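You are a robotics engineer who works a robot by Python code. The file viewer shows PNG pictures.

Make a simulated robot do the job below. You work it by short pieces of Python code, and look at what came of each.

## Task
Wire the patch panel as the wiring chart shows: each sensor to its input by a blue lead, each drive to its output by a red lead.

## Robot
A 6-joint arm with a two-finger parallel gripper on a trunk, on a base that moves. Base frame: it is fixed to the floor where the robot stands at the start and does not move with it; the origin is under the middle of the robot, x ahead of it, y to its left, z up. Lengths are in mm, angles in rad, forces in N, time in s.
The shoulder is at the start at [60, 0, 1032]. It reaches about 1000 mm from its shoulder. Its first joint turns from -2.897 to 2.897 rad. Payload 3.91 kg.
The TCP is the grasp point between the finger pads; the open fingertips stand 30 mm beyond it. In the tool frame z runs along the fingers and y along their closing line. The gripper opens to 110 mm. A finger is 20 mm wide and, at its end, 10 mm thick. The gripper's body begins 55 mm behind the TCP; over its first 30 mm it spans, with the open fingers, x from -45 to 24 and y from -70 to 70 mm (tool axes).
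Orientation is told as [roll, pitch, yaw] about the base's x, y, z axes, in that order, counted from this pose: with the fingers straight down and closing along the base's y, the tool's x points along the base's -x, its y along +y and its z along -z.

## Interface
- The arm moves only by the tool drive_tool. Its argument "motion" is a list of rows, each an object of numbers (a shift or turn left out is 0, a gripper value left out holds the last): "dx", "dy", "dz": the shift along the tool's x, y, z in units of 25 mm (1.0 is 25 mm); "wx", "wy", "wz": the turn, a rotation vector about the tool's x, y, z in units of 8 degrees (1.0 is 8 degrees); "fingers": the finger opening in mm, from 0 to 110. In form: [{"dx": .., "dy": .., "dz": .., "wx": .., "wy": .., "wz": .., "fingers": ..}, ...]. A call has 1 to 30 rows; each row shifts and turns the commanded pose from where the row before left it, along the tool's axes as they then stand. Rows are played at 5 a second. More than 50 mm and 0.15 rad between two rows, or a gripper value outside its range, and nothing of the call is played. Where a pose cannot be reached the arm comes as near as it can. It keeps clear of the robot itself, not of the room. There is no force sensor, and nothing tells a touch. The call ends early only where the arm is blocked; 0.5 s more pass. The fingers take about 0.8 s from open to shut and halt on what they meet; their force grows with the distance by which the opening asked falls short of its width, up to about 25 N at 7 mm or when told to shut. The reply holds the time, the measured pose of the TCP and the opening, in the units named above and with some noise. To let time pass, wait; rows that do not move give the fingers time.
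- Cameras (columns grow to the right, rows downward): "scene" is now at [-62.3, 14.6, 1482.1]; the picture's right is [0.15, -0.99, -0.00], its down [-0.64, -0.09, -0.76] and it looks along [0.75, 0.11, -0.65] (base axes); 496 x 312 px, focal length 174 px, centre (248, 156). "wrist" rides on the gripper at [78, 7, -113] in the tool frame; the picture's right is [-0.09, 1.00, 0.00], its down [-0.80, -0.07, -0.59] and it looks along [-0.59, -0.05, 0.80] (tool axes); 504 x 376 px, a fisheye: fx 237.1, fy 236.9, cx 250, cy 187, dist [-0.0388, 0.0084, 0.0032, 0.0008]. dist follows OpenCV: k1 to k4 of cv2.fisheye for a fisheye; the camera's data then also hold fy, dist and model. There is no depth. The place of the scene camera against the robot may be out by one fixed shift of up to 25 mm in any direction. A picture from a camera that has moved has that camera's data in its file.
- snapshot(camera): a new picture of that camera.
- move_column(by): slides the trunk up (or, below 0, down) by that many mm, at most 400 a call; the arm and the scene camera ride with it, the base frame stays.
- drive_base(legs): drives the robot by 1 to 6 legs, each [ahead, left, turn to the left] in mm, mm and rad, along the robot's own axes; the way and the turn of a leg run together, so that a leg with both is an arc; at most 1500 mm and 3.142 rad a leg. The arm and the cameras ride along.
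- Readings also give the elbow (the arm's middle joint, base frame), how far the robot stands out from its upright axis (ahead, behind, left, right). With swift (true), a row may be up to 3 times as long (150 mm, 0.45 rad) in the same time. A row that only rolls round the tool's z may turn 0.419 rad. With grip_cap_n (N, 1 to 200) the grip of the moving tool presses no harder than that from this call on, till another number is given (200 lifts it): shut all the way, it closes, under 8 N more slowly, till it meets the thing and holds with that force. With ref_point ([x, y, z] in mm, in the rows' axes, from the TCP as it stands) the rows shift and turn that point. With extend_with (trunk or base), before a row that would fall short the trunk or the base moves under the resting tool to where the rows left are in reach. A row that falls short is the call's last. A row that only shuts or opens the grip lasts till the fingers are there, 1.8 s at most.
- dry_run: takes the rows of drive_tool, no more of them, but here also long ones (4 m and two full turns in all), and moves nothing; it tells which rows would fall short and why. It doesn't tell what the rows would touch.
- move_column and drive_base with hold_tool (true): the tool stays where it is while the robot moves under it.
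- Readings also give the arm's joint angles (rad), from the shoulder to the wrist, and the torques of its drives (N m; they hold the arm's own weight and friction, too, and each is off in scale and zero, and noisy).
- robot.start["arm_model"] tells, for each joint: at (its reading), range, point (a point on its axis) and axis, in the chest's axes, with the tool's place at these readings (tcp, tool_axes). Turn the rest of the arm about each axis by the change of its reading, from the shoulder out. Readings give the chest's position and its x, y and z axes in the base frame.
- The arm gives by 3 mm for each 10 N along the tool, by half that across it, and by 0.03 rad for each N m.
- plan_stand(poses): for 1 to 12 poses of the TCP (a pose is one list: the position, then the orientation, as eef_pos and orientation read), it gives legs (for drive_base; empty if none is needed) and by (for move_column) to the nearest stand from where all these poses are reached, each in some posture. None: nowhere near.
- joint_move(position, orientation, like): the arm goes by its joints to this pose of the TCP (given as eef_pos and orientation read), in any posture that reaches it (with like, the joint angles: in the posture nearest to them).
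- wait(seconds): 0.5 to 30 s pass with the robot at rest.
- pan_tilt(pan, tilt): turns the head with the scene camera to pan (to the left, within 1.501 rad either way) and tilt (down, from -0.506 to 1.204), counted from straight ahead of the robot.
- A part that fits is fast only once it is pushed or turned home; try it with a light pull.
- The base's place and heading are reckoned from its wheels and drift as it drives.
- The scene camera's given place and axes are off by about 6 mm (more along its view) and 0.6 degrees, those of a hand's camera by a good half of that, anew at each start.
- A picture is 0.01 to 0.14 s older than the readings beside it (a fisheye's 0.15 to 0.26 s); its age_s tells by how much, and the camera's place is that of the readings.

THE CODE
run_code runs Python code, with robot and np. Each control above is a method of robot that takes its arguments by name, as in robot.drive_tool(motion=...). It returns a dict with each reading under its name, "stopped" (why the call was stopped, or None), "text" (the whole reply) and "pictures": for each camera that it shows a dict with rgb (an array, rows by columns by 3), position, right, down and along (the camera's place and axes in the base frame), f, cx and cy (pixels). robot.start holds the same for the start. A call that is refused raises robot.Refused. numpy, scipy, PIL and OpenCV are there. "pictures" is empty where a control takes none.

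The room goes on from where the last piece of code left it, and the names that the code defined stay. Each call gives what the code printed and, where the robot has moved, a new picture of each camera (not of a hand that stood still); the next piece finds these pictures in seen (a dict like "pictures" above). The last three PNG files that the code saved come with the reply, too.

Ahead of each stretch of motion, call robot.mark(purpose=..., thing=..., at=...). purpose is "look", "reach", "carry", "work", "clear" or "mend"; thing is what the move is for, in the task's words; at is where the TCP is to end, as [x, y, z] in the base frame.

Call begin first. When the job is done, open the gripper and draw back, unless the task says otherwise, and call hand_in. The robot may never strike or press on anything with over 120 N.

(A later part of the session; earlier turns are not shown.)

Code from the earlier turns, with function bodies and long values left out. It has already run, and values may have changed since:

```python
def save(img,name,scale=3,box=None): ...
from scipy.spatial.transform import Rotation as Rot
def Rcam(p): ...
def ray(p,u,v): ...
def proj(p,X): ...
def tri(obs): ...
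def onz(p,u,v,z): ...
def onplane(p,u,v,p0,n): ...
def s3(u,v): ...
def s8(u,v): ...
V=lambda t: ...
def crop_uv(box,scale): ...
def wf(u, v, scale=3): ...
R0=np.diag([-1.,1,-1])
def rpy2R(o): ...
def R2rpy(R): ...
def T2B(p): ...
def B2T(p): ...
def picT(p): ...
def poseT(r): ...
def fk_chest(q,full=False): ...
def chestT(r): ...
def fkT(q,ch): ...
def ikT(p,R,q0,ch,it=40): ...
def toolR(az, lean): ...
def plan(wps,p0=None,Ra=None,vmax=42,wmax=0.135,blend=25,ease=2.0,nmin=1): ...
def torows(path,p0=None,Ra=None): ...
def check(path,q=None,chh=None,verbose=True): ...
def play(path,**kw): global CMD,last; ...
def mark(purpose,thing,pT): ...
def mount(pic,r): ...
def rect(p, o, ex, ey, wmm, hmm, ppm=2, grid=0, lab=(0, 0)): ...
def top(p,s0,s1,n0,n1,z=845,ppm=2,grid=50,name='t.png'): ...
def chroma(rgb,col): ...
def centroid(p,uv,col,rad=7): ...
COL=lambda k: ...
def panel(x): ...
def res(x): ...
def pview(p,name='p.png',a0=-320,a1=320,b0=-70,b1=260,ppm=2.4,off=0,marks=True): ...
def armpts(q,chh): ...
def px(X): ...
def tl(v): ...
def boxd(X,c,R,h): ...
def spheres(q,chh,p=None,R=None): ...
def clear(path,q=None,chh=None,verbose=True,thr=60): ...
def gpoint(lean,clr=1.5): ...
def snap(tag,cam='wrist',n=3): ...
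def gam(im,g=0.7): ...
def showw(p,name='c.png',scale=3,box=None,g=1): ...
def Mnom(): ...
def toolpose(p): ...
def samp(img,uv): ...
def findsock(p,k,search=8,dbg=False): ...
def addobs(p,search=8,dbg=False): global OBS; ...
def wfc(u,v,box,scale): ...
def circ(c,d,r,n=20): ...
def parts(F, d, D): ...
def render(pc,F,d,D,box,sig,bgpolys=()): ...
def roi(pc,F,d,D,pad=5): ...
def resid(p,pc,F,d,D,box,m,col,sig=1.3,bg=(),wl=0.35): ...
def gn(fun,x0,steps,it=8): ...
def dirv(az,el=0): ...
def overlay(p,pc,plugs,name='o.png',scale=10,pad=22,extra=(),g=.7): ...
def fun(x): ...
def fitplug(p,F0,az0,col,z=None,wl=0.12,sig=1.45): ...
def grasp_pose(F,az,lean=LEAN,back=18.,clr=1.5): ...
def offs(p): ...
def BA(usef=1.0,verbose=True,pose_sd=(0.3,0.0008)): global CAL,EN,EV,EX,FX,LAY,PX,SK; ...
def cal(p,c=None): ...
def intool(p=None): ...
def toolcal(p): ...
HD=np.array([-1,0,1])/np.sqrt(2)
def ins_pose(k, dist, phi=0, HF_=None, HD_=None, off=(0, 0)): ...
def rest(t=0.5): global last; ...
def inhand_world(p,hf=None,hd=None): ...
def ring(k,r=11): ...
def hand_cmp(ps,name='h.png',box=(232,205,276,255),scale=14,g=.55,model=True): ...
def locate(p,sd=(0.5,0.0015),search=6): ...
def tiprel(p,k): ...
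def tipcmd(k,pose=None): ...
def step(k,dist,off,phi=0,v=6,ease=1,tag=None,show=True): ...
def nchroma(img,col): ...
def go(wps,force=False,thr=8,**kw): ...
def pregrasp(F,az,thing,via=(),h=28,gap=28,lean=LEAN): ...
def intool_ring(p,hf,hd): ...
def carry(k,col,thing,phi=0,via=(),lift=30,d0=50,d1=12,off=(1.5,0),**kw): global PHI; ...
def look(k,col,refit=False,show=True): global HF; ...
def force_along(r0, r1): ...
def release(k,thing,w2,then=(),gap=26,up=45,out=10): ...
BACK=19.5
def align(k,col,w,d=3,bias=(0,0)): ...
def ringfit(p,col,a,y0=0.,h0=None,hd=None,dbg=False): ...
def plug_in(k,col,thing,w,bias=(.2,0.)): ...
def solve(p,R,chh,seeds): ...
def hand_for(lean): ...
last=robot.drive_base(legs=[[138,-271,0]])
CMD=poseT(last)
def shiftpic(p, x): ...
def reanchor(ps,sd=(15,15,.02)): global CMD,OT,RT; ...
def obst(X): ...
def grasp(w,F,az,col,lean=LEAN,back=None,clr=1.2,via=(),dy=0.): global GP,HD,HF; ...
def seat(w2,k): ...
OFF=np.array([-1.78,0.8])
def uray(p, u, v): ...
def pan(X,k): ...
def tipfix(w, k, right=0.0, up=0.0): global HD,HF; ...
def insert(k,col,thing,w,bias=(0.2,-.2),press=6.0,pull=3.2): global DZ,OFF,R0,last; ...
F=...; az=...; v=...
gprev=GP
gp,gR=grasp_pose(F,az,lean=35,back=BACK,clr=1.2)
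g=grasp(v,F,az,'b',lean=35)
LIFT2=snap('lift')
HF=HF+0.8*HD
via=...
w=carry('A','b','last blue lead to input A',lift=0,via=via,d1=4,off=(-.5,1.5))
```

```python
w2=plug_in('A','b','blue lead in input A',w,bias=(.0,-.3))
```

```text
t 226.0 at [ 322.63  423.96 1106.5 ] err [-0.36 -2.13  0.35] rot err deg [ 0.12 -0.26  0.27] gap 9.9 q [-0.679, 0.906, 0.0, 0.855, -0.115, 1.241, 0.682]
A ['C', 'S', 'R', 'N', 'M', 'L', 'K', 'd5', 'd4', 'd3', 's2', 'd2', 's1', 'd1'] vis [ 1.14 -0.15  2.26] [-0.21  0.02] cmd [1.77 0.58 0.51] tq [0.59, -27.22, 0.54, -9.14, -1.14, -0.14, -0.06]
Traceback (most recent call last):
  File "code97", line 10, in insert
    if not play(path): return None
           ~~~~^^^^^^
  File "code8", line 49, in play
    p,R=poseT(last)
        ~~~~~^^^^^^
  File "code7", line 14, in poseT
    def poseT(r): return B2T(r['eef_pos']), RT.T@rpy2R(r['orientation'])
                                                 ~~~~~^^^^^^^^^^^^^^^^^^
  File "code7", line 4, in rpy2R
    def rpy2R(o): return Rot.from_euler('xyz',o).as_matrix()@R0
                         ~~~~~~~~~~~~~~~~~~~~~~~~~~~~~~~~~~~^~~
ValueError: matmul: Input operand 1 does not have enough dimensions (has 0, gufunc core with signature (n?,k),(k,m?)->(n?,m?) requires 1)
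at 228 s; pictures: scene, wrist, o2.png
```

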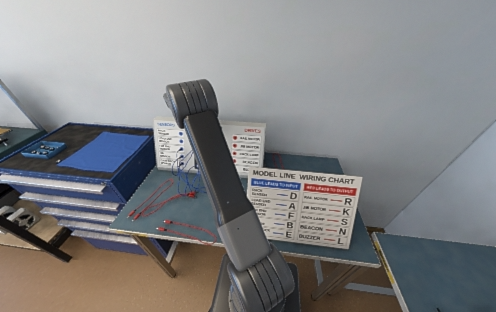

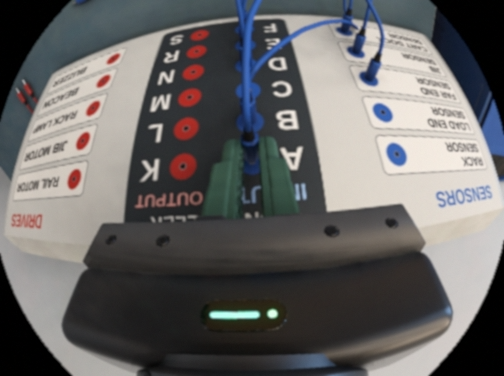

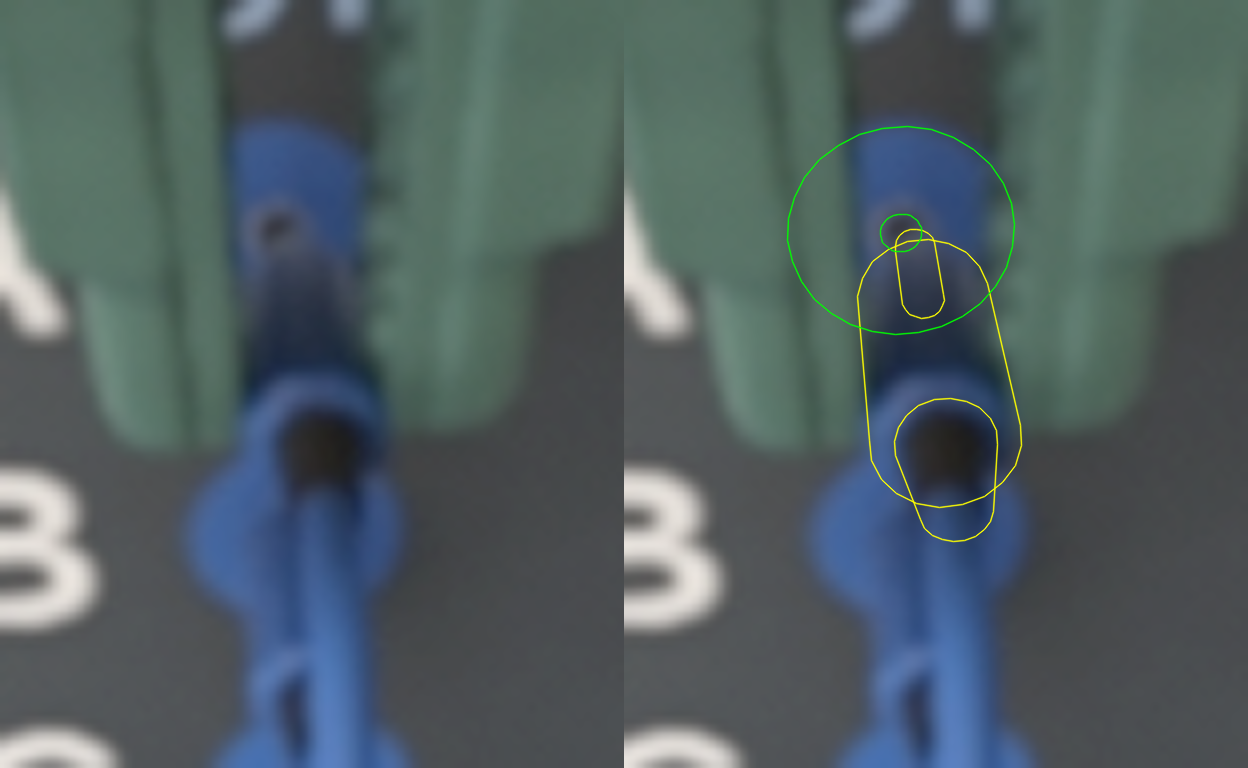

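```python
RZERO=R0;R0=np.diag([-1.,1,-1])
def finish(k,col,thing,r0,press=6.0,pull=3.2):
    P_=lambda d:ins_pose(k,d+DZ,PHI,off=OFF)
    play(plan([P_(-13.5-press)],vmax=4,ease=1));f=force_along(r0,last);m=tipcmd(k,poseT(last));print(' pressed: force',round(f,1),'meas',m)
    tgt=-13.5-press
    if f<12.5:
        tgt-=3;play([P_(tgt)+(None,)]);f=force_along(r0,last);m=tipcmd(k,poseT(last));print(' pressed more: force',round(f,1),'meas',m)
    home=0.5*(m[2]-DZ-1.4)+0.5*(tgt+0.42*f)
    mark('work','light pull: '+thing,ins_pose(k,-12.5,PHI)[0])
    play(plan([P_(home+pull)],vmax=6,ease=1));f=force_along(r0,last)
    if f>-2.5: play([P_(home+pull+min((f+4.5)*.45,3))+(None,)])
    rest()
    f=force_along(r0,last);w2=look(k,col);print(' pulled: force',round(f,1),'depth',round(w2['vis'][2],1),'seat',round(seat(w2,k),1))
    w2['force']=f;return w2
def insert(k,col,thing,w,bias=(0.2,-.2),press=6.0,pull=3.2):
    global OFF,DZ,RZERO
    RZERO=r0=last;OFF=-w['err'][:2]+np.array(bias);DZ=-w['err'][2]
    mark('work','press home: '+thing,ins_pose(k,-12.5,PHI)[0])
    P_=lambda d:ins_pose(k,d+DZ,PHI,off=OFF)
    d0=w['vis'][2]
    path=[P_(d)+(None,) for d in ([max(d0-1.5,1.5),1.] if d0>3.5 else [1.2] if d0>1.7 else [])+[-2,-5,-8]]
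    if not play(path): return None
    f=force_along(r0,last);m=tipcmd(k,poseT(last));print(' half way: force',round(f,1),'meas',m)
    if f>12 or m[2]>-3.0: print('NOT IN');return None
    return finish(k,col,thing,r0,press,pull)
print(poseT(last)[0],CMD[0],np.degrees(Rot.from_matrix(poseT(last)[1]@CMD[1].T).as_rotvec()))
print(force_along(RZERO,last),tipcmd('A',poseT(last)),tipcmd('A'))
```

```text
[ 320.82  432.46 1102.3 ] [ 321.81  435.32 1101.69] [-0.34 -0.15  0.23]
5.746877916762053 [-0.37 -0.47 -6.74] [ 0.63  0.43 -9.75]
at 228 s; pictures: none, as the robot has not moved
```

```python
w2=finish('A','b','blue lead in input A',RZERO)
```

```text
t 228.8 at [ 321.83  439.81 1098.3 ] err [ 0.06 -5.94  1.46] rot err deg [-0.57 -0.15  0.34] gap 9.8 q [-0.661, 0.956, 0.0, 0.78, -0.103, 1.272, 0.658]
 pressed: force 12.9 meas [  0.63  -1.17 -14.98]
t 229.6 at [ 321.37  440.24 1097.8 ] err [-0.44  2.06 -2.56] rot err deg [0.46 0.08 0.27] gap 9.9 q [-0.665, 0.939, 0.0, 0.812, -0.112, 1.243, 0.667]
A ['C', 'S', 'R', 'N', 'M', 'L', 'K', 'd5', 'd4', 'd3', 's2', 'd2', 's1', 'd1'] vis [  0.23  -0.66 -14.71] [-0.37  0.41] cmd [  0.63   0.43 -12.9 ] tq [0.06, -30.26, 0.47, -7.97, -1.17, 1.36, 0.02]
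 pulled: force -6.9 depth -14.7 seat -14.1
at 230 s; pictures: scene, wrist, o2.png
```

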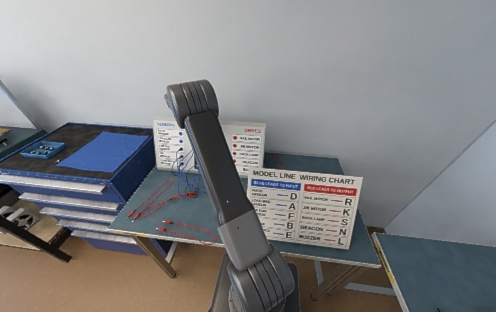

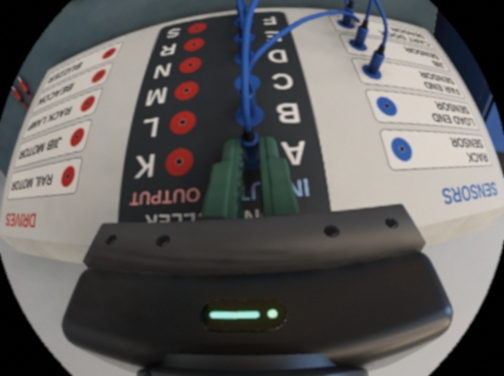

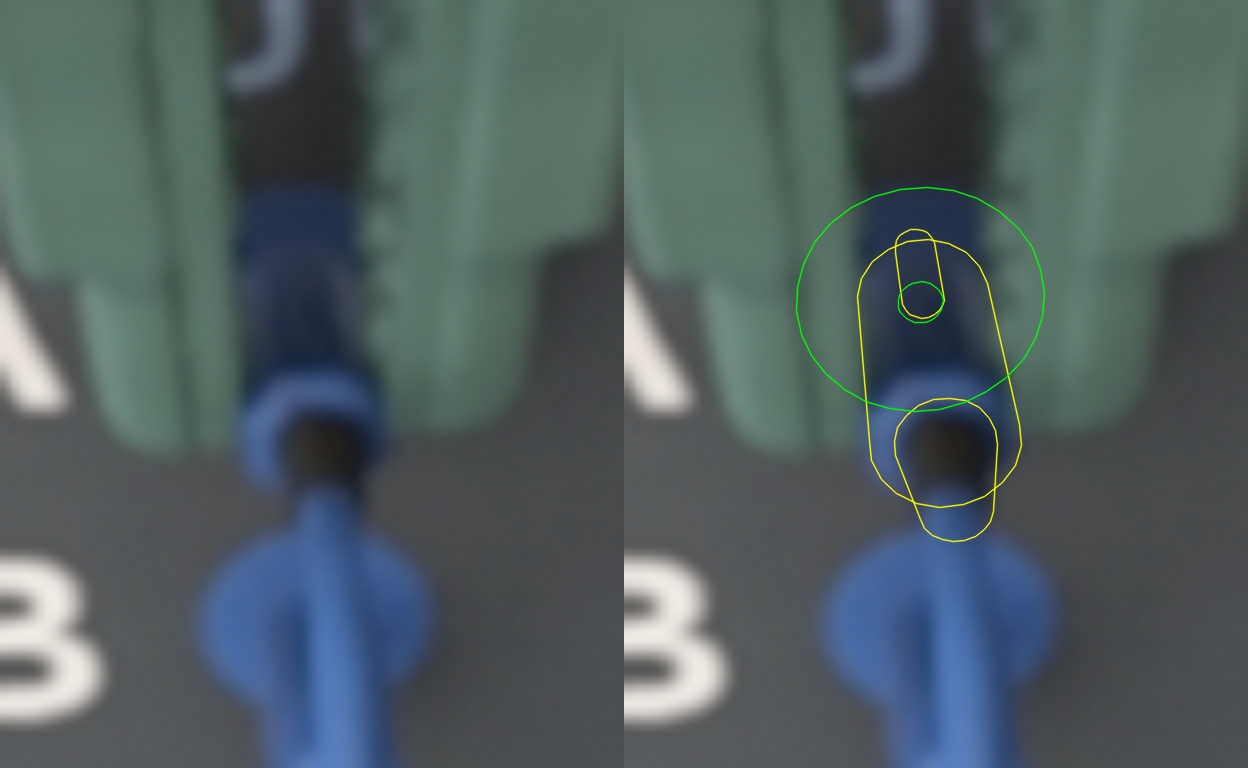

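```python
v=release('A','blue lead in input A',w2,then=[(np.array([350,320,1165.]),toolR(80,18),26),(np.array([410,190,1065.]),toolR(40,14),26)])
showw(v,'a.png',2.5)
top(cal(v),200,620,0,380,z=853,ppm=3);
```

```text
rows 13 ik 0.0001 {}
t 233.2 at [ 410.69  189.58 1066.1 ] err [ 0.69 -0.42  1.1 ] rot err deg [-0.08 -0.34  0.14] gap 26.2 q [-0.906, 0.531, 0.0, 1.702, -0.295, 0.979, 1.932]
at 234 s; pictures: scene, wrist, a.png, t.png
```

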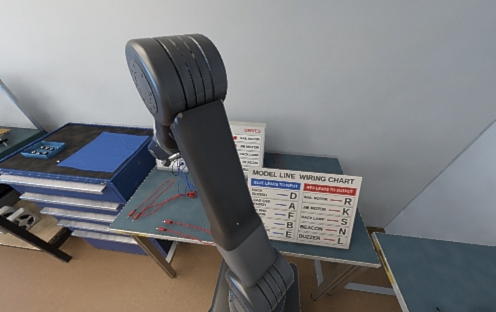

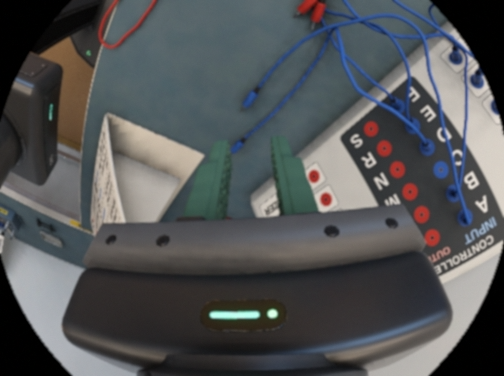

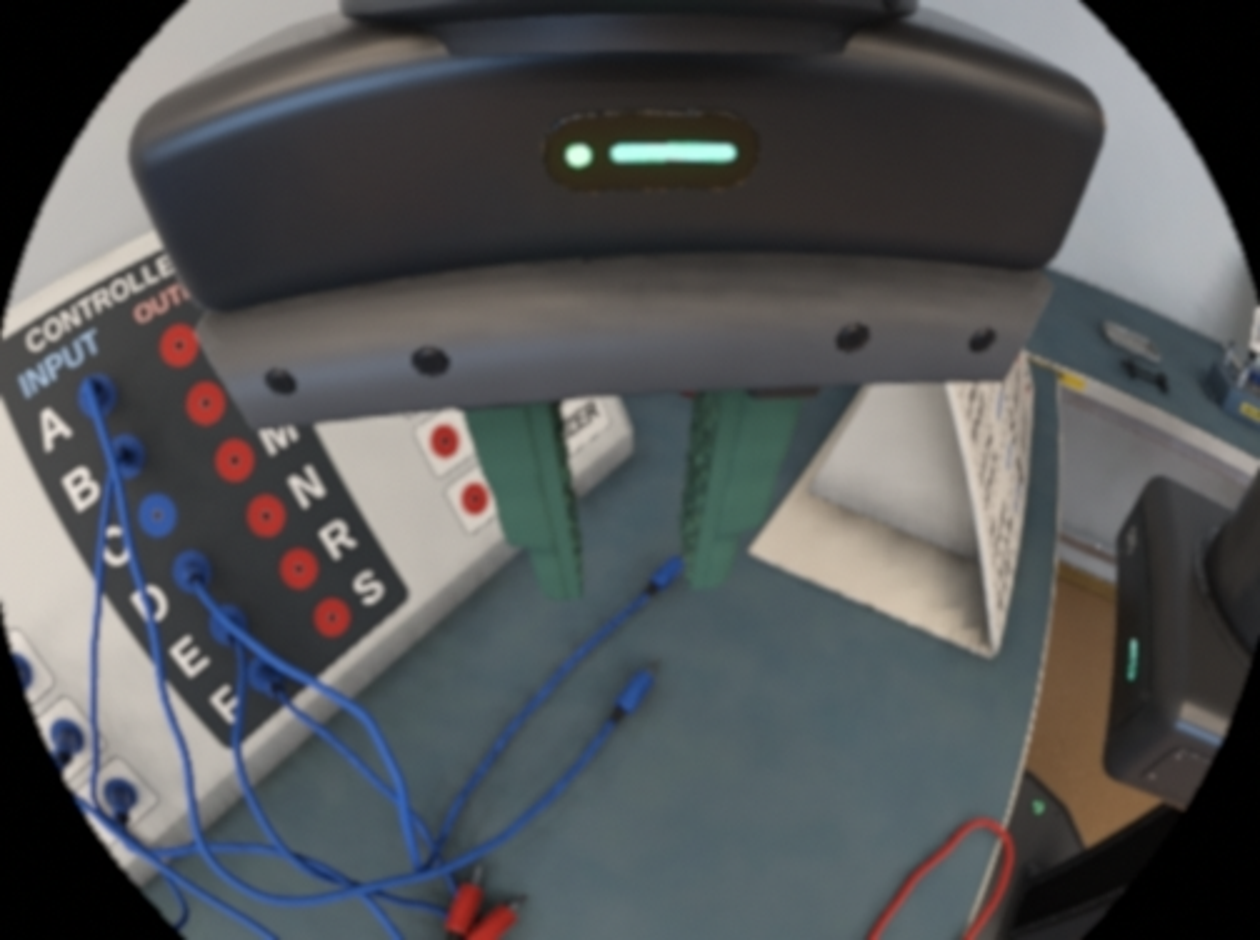

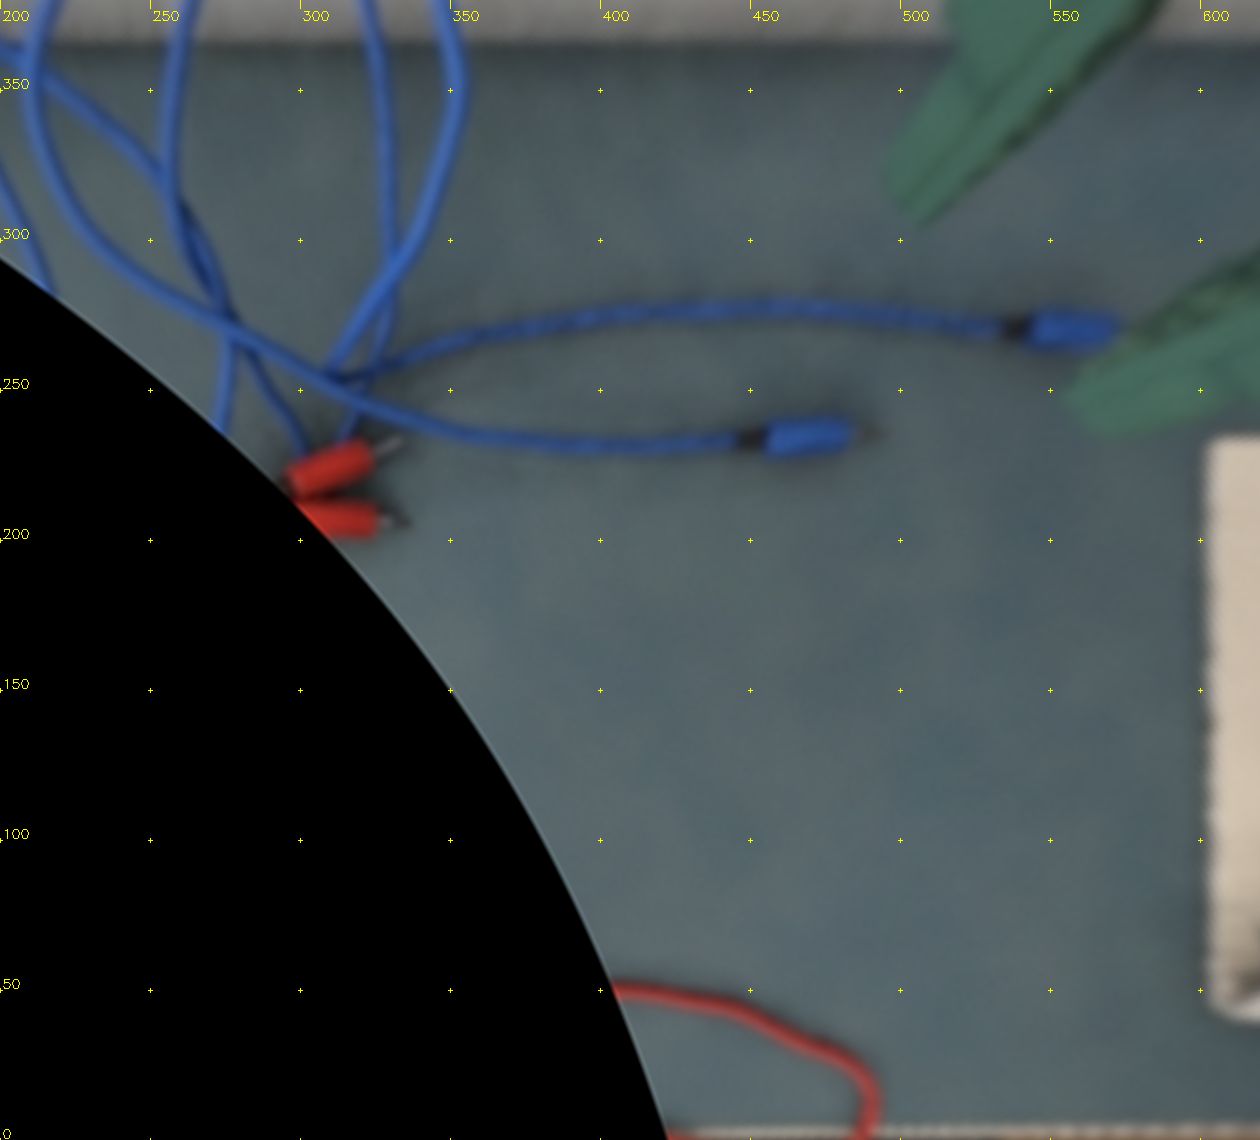

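```python
F,az,e=fitplug(v,(482,235),3,'b');print(F,az,e)
F3,az3,e=fitplug(v,(572,270),0,'b');print(F3,az3,e)
w=pregrasp(F,az,'blue lead from input A (free plug)',via=[(np.array([445,220,975.]),toolR(12,30),26)],gap=26,lean=36)
F2,az2,e=fitplug(w,F,az,'b');print(F2,az2,e)
overlay(w,cal(w),[(F2,dirv(az2))],'o.png',6,30)
```

```text
[478.97 234.17 856.  ] 3.6463692754765726 2.7888577910525747
[565.6  267.89 856.  ] -2.7050893259147992 2.683008372218683
rows 8 ik 0.0 maxdq 0.14 {}
t 235.8 at [450.09 229.84 910.3 ] err [ 1.66 -2.39  0.95] rot err deg [ 0.01 -0.1   0.07] gap 26.2 q [-0.848, 1.002, 0.0, 1.56, -0.494, 1.103, 2.686]
[479.53 233.43 856.  ] 3.76613821331444 5.906087275242926
at 236 s; pictures: scene, wrist, o.png
```

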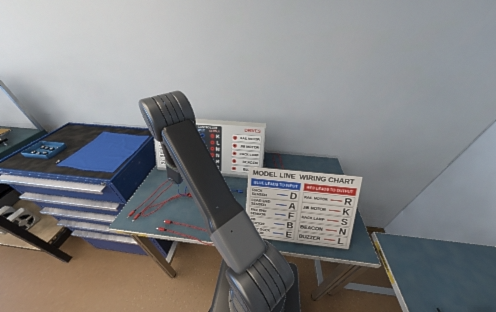

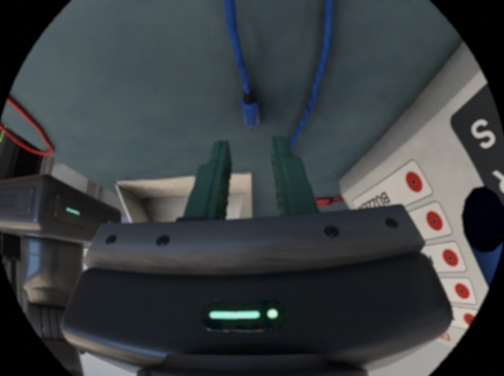

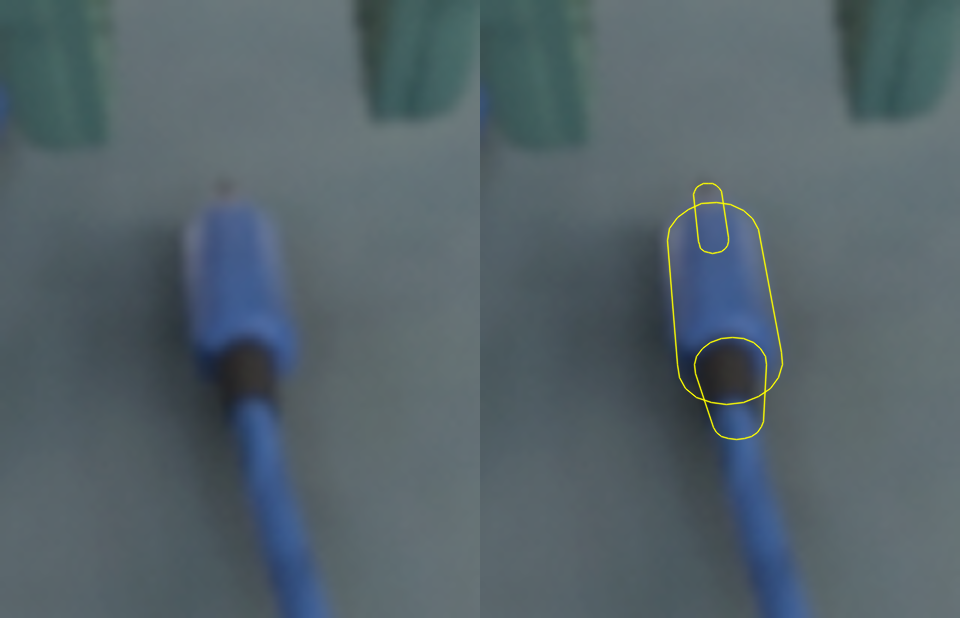

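```python
gprev=GP
w['cmd']=(w['cmd'][0]+np.array([0.2,-1.0,0]),w['cmd'][1])
g=grasp(w,F2,az2,'b',lean=36)
hand_cmp([gprev,g])
```

```text
t 237.8 at [448.42 232.   880.4 ] err [ 2.56 -0.06  0.49] rot err deg [-0.12 -0.28  0.19] gap 10.3 q [-0.85, 1.066, 0.0, 1.545, -0.511, 1.059, 2.709]
gap 10.3 tool-target [-0.09 -0.03 -0.74] a 31.3 from table [-10.28  -0.04  37.97] ring [ -0.11 -24.14] 10.8 HF [-11.16  -0.3   37.95]
at 238 s; pictures: scene, wrist, h.png
```

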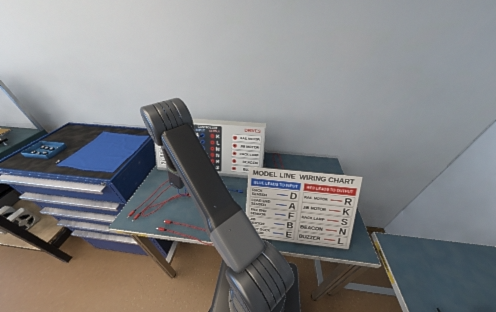

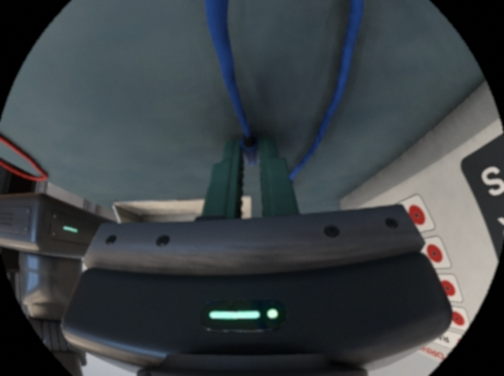

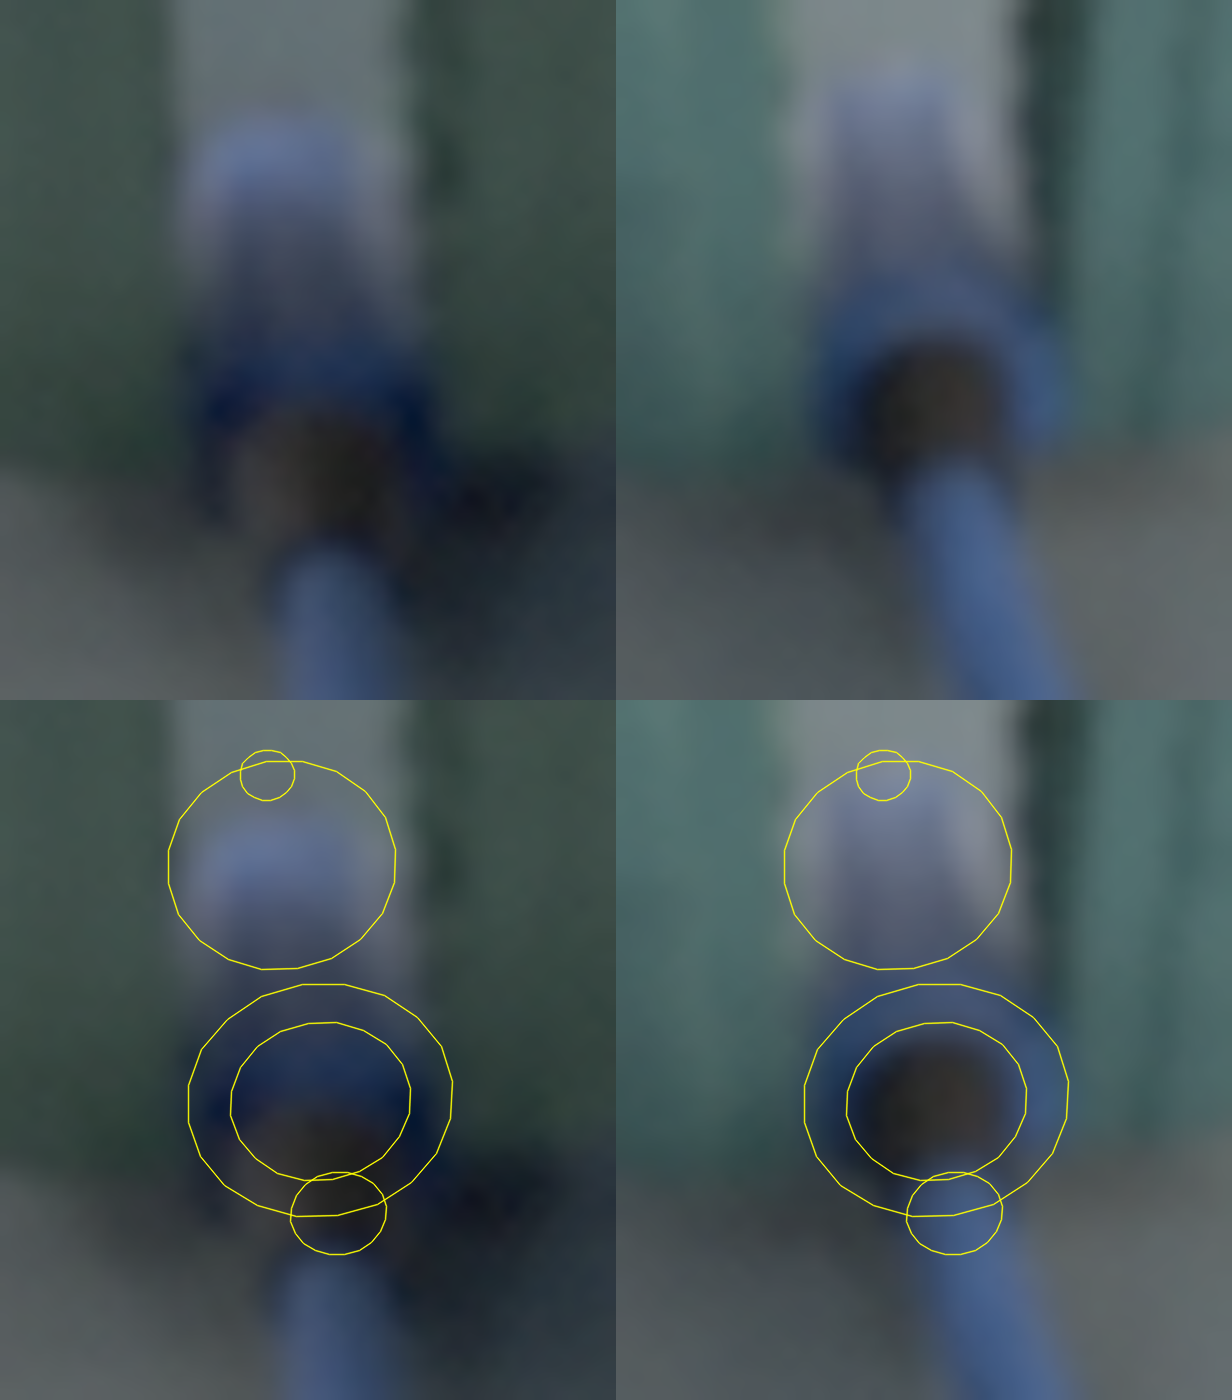

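```python
HF=HF+0.8*HD
def carry2(k,col,thing,phi=0,via=(),hi=(26,16),d1=3.,off=(-.6,.8),side=0.,**kw):
    global PHI
    PHI=phi
    mark('carry',thing,ins_pose(k,-12.5,phi)[0])
    o=np.array(off)
    wps=list(via)+[ins_pose(k,48,phi,off=o+[side,hi[0]])+(None,36),ins_pose(k,d1+5,phi,off=o+[side*.5,hi[1]])+(None,20),ins_pose(k,d1,phi,off=o)+(None,9)]
    go(wps,**kw);rest()
    return look(k,col,refit=True)
via=[(CMD[0]+[3,-8,35],toolR(10,36),None,22),(np.array([425,190,1010.]),toolR(45,30)),(np.array([270,215,1110.]),toolR(82,20))]
w=carry2('s2','b','blue lead from input A to LOAD END SENSOR',via=via)
showw(w,'a.png',2)
```

```text
rows 22 ik 0.0001 maxdq 0.19 {'panel': (44, 'body', 21)}
t 243.1 at [ 197.33  401.01 1066.3 ] err [-0.7  -1.01 -0.59] rot err deg [-0.08  0.02  0.14] gap 10.2 q [-0.838, 1.086, 0.0, 0.627, -0.145, 1.299, 0.845]
ring [ -0.4  -25.15] 19.2 was [-11.81  -0.3   38.42]
s2 ['C', 'S', 'R', 'N', 'L', 'K', 'd5', 'd4', 'd3', 'd2', 'd1'] vis [-0.71 -1.02  3.8 ] [-0.03 -0.2 ] cmd [-0.6  -0.01  3.  ] tq [0.44, -29.87, 0.66, -9.36, -1.18, -0.16, -0.03]
at 244 s; pictures: scene, wrist, o2.png, a.png
```

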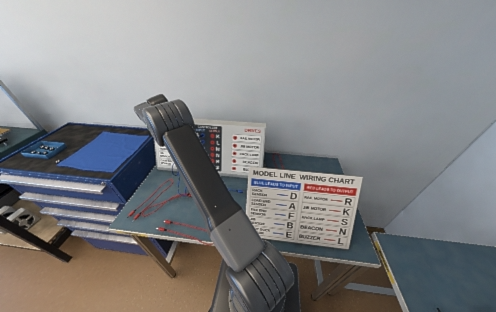

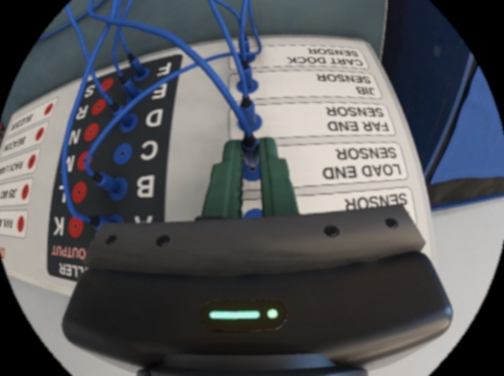

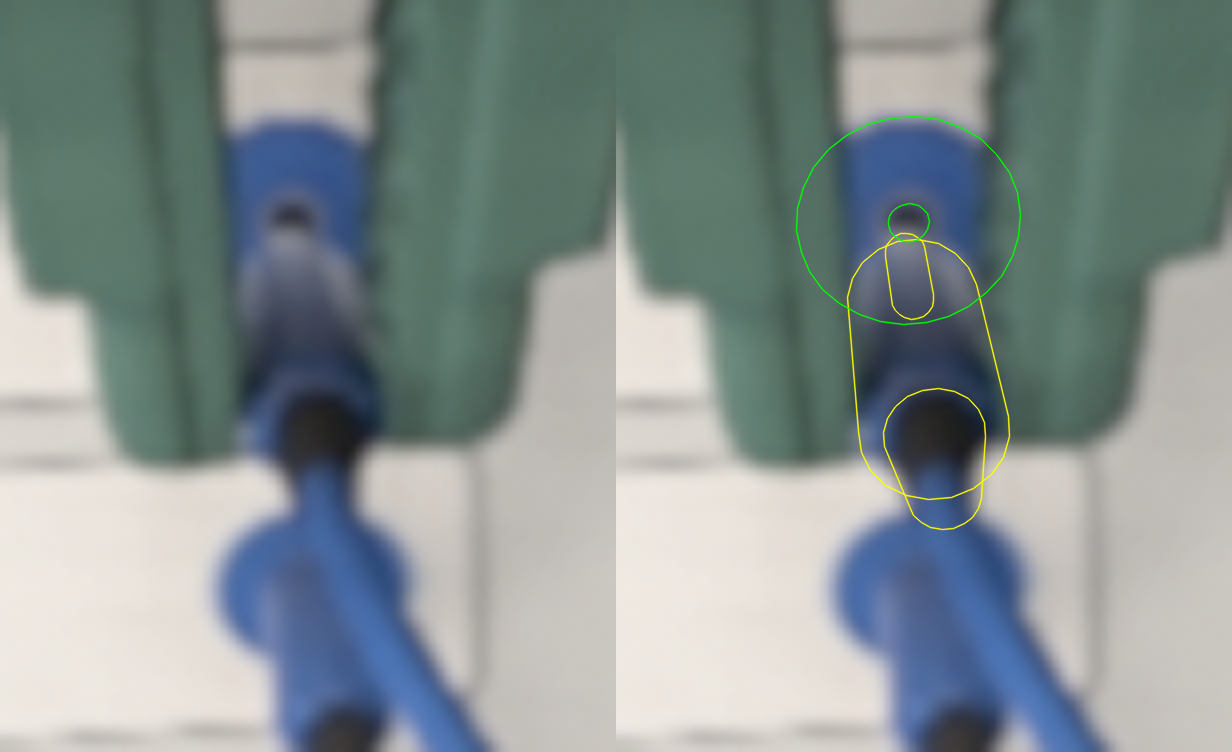

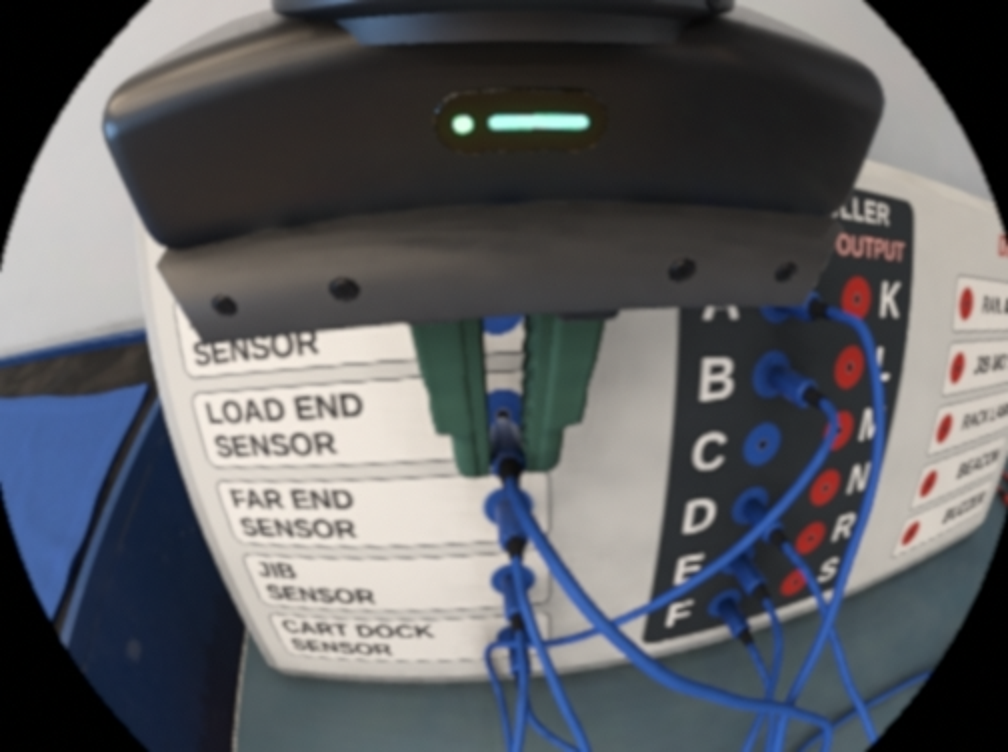

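```python
w2=plug_in('s2','b','blue lead in LOAD END SENSOR',w,bias=(.0,-.5))
```

```text
t 244.9 at [ 197.84  411.29 1062.7 ] err [-0.86 -1.65  0.31] rot err deg [-0.31 -0.15  0.17] gap 10.2 q [-0.827, 1.108, 0.0, 0.588, -0.14, 1.316, 0.833]
 half way: force 4.4 meas [-0.73 -0.15 -7.04]
t 246.1 at [ 198.05  417.84 1059.2 ] err [-0.61 -5.53  1.66] rot err deg [-0.88 -0.21 -0.01] gap 10.2 q [-0.819, 1.138, 0.0, 0.538, -0.133, 1.342, 0.819]
 pressed: force 11.7 meas [ -0.36  -1.01 -14.19]
t 246.4 at [ 198.03  418.29 1059.6 ] err [-0.62 -7.81  3.32] rot err deg [-0.77 -0.21  0.16] gap 10.2 q [-0.815, 1.141, 0.0, 0.531, -0.131, 1.346, 0.815]
 pressed more: force 16.7 meas [ -0.47  -0.37 -14.48]
t 247.2 at [ 200.24  418.85 1058.1 ] err [ 1.55  2.19 -2.57] rot err deg [0.09 0.41 0.39] gap 10.3 q [-0.82, 1.115, 0.0, 0.583, -0.138, 1.302, 0.824]
s2 ['C', 'S', 'R', 'N', 'L', 'K', 'd5', 'd4', 'd3', 'd2', 'd1'] vis [  0.14  -0.98 -14.08] [-0.31  0.19] cmd [  0.11   0.51 -12.89] tq [-0.55, -33.61, 0.55, -8.1, -1.19, 1.73, 0.08]
 pulled: force -7.8 depth -14.1 seat -12.8
at 248 s; pictures: scene, wrist, o2.png
```

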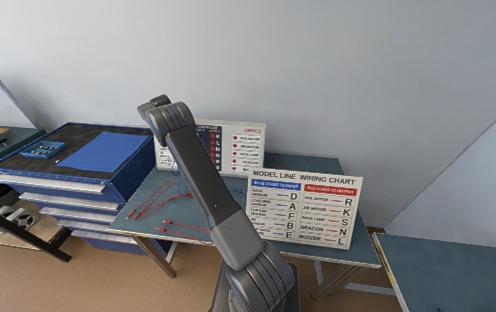

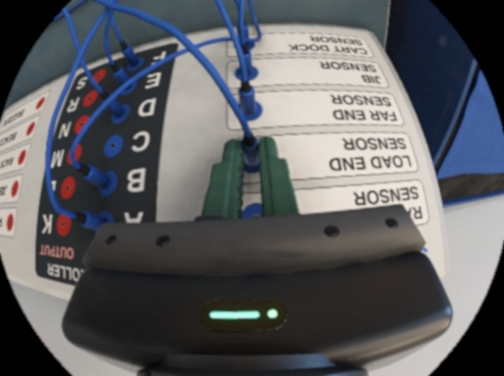

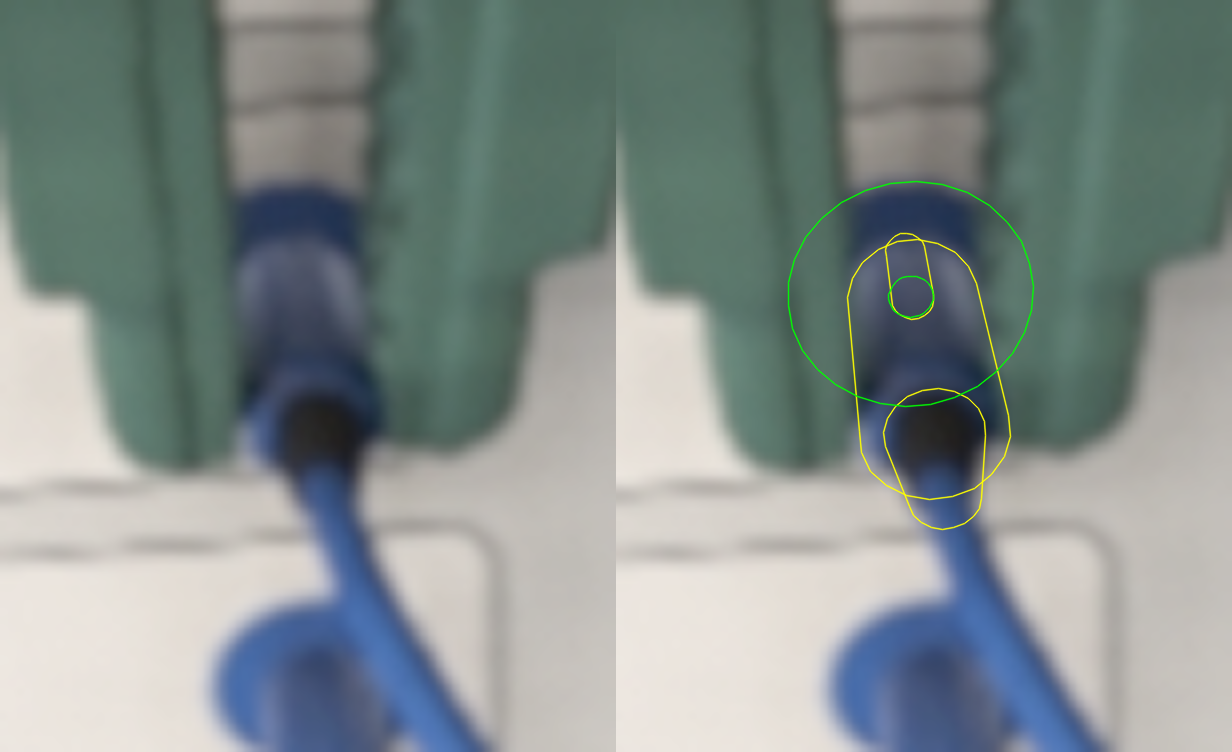

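```python
F,az=F3,az3
gp,gR=grasp_pose(F,az,lean=36,back=BACK,clr=1.2)
v=release('s2','blue lead in LOAD END SENSOR',w2,then=[(np.array([260,300,1150.]),toolR(82,16),26),(np.array([470,245,1080.]),toolR(30,22),26),(gp+[-4,-3,90],toolR(az+3,34),26),(gp+[0,0,40],gR,26,22)])
F2,az2,e=fitplug(v,F,az,'b');print(F2,az2,e)
overlay(v,cal(v),[(F2,dirv(az2))],'o.png',6,30);showw(v,'a.png',2)
```

```text
rows 22 ik 0.0001 {'panel': (26, 'body', 0)}
t 252.6 at [535.92 267.6  920.6 ] err [ 0.89 -1.74 -0.75] rot err deg [-0.11 -0.32  0.28] gap 26.0 q [-0.658, 0.969, 0.0, 1.602, -0.548, 1.073, 2.644]
[566.06 266.86 856.  ] -3.28606531991955 5.1172989066461385
at 253 s; pictures: scene, wrist, o.png, a.png
```

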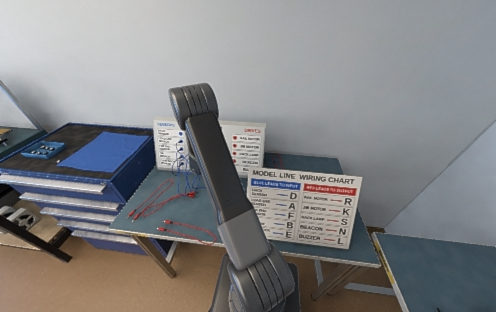

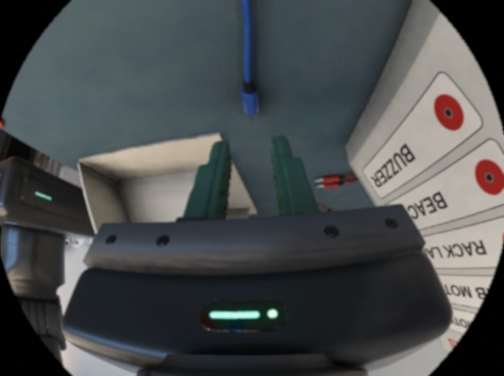

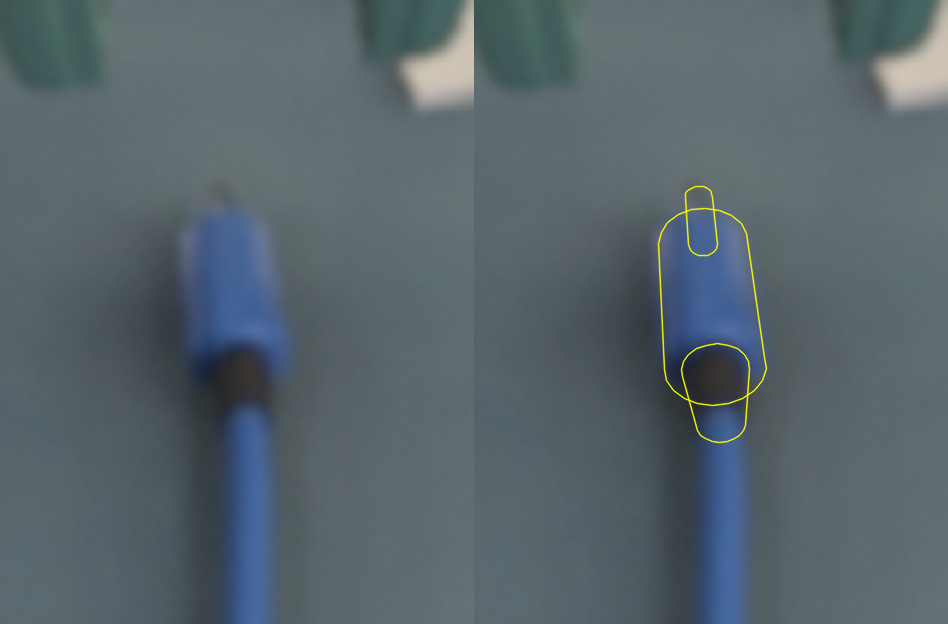

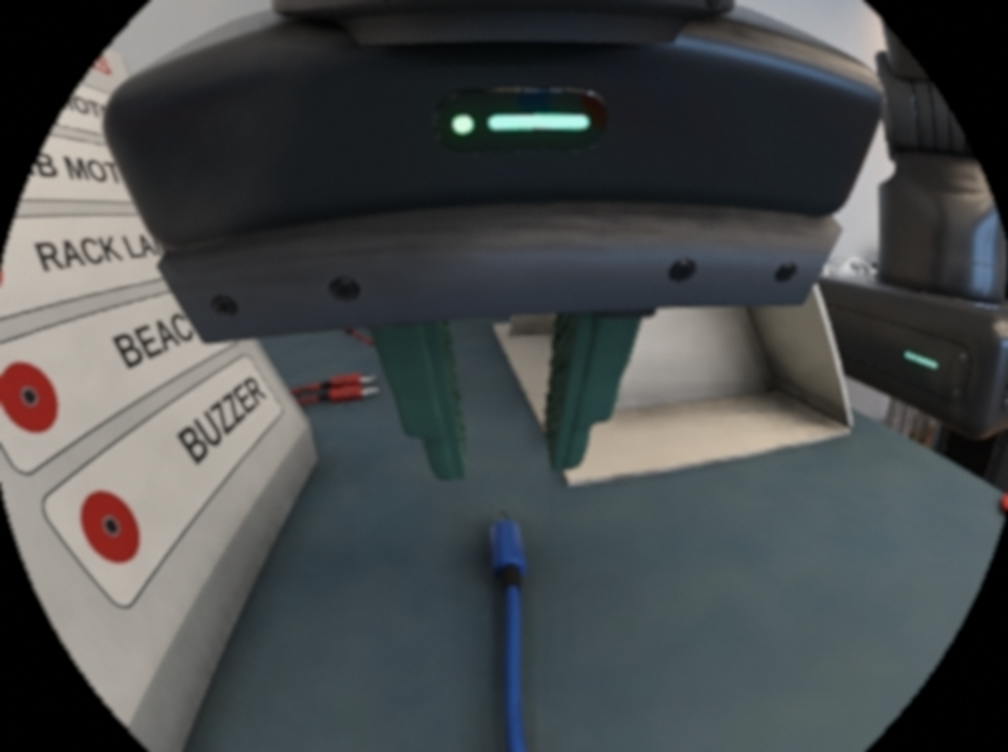

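```python
gprev=GP
gp,gR=grasp_pose(F2,az2,lean=36,back=BACK,clr=1.2);mark('reach','blue lead from input D (free plug)',gp)
v['cmd']=(v['cmd'][0]+np.array([-0.6,-1.0,-.6]),v['cmd'][1])
g=grasp(v,F2,az2,'b',lean=36)
hand_cmp([gprev,g])
if 9.3<last['finger_gap']<11.3:
    HF=HF+0.8*HD
    via=[(CMD[0]+[-3,-4,40],toolR(2,36),None,22),(np.array([480,225,1020.]),toolR(35,30)),(np.array([300,240,1140.]),toolR(80,18))]
    w=carry2('s1','b','blue lead from input D to RACK SENSOR',via=via,hi=(18,9),off=(0,1.5))
    showw(w,'a.png',2)
```

```text
t 255.1 at [535.06 269.52 880.7 ] err [ 1.49 -0.49  0.38] rot err deg [-0.15 -0.2   0.19] gap 10.1 q [-0.653, 1.059, 0.0, 1.58, -0.562, 1.018, 2.688]
gap 10.1 tool-target [ 0.37  1.02 -1.18] a 30.9 from table [-10.18  -1.09  37.39] ring [  0.22 -24.17] 11.9 HF [-10.81  -0.3   37.73]
rows 23 ik 0.0001 maxdq 0.18 {'panel': (40, 'body', 0)}
t 260.4 at [ 197.91  420.74 1105.4 ] err [-0.68 -0.15 -1.11] rot err deg [-0.14 -0.09 -0.05] gap 10.1 q [-0.819, 1.107, 0.0, 0.466, -0.138, 1.431, 0.806]
ring [ -0.58 -25.16] 19.7 was [-11.45  -0.3   38.2 ]
s1 ['C', 'R', 'N', 'K', 'd5', 'd4', 'd3', 'd2', 'd1'] vis [-0.77  0.19  3.37] [ 0.03 -0.11] cmd [0.   0.71 3.  ] tq [0.11, -30.21, 0.17, -9.91, -1.23, -0.1, 0.06]
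at 261 s; pictures: scene, wrist, h.png, o2.png, a.png
```

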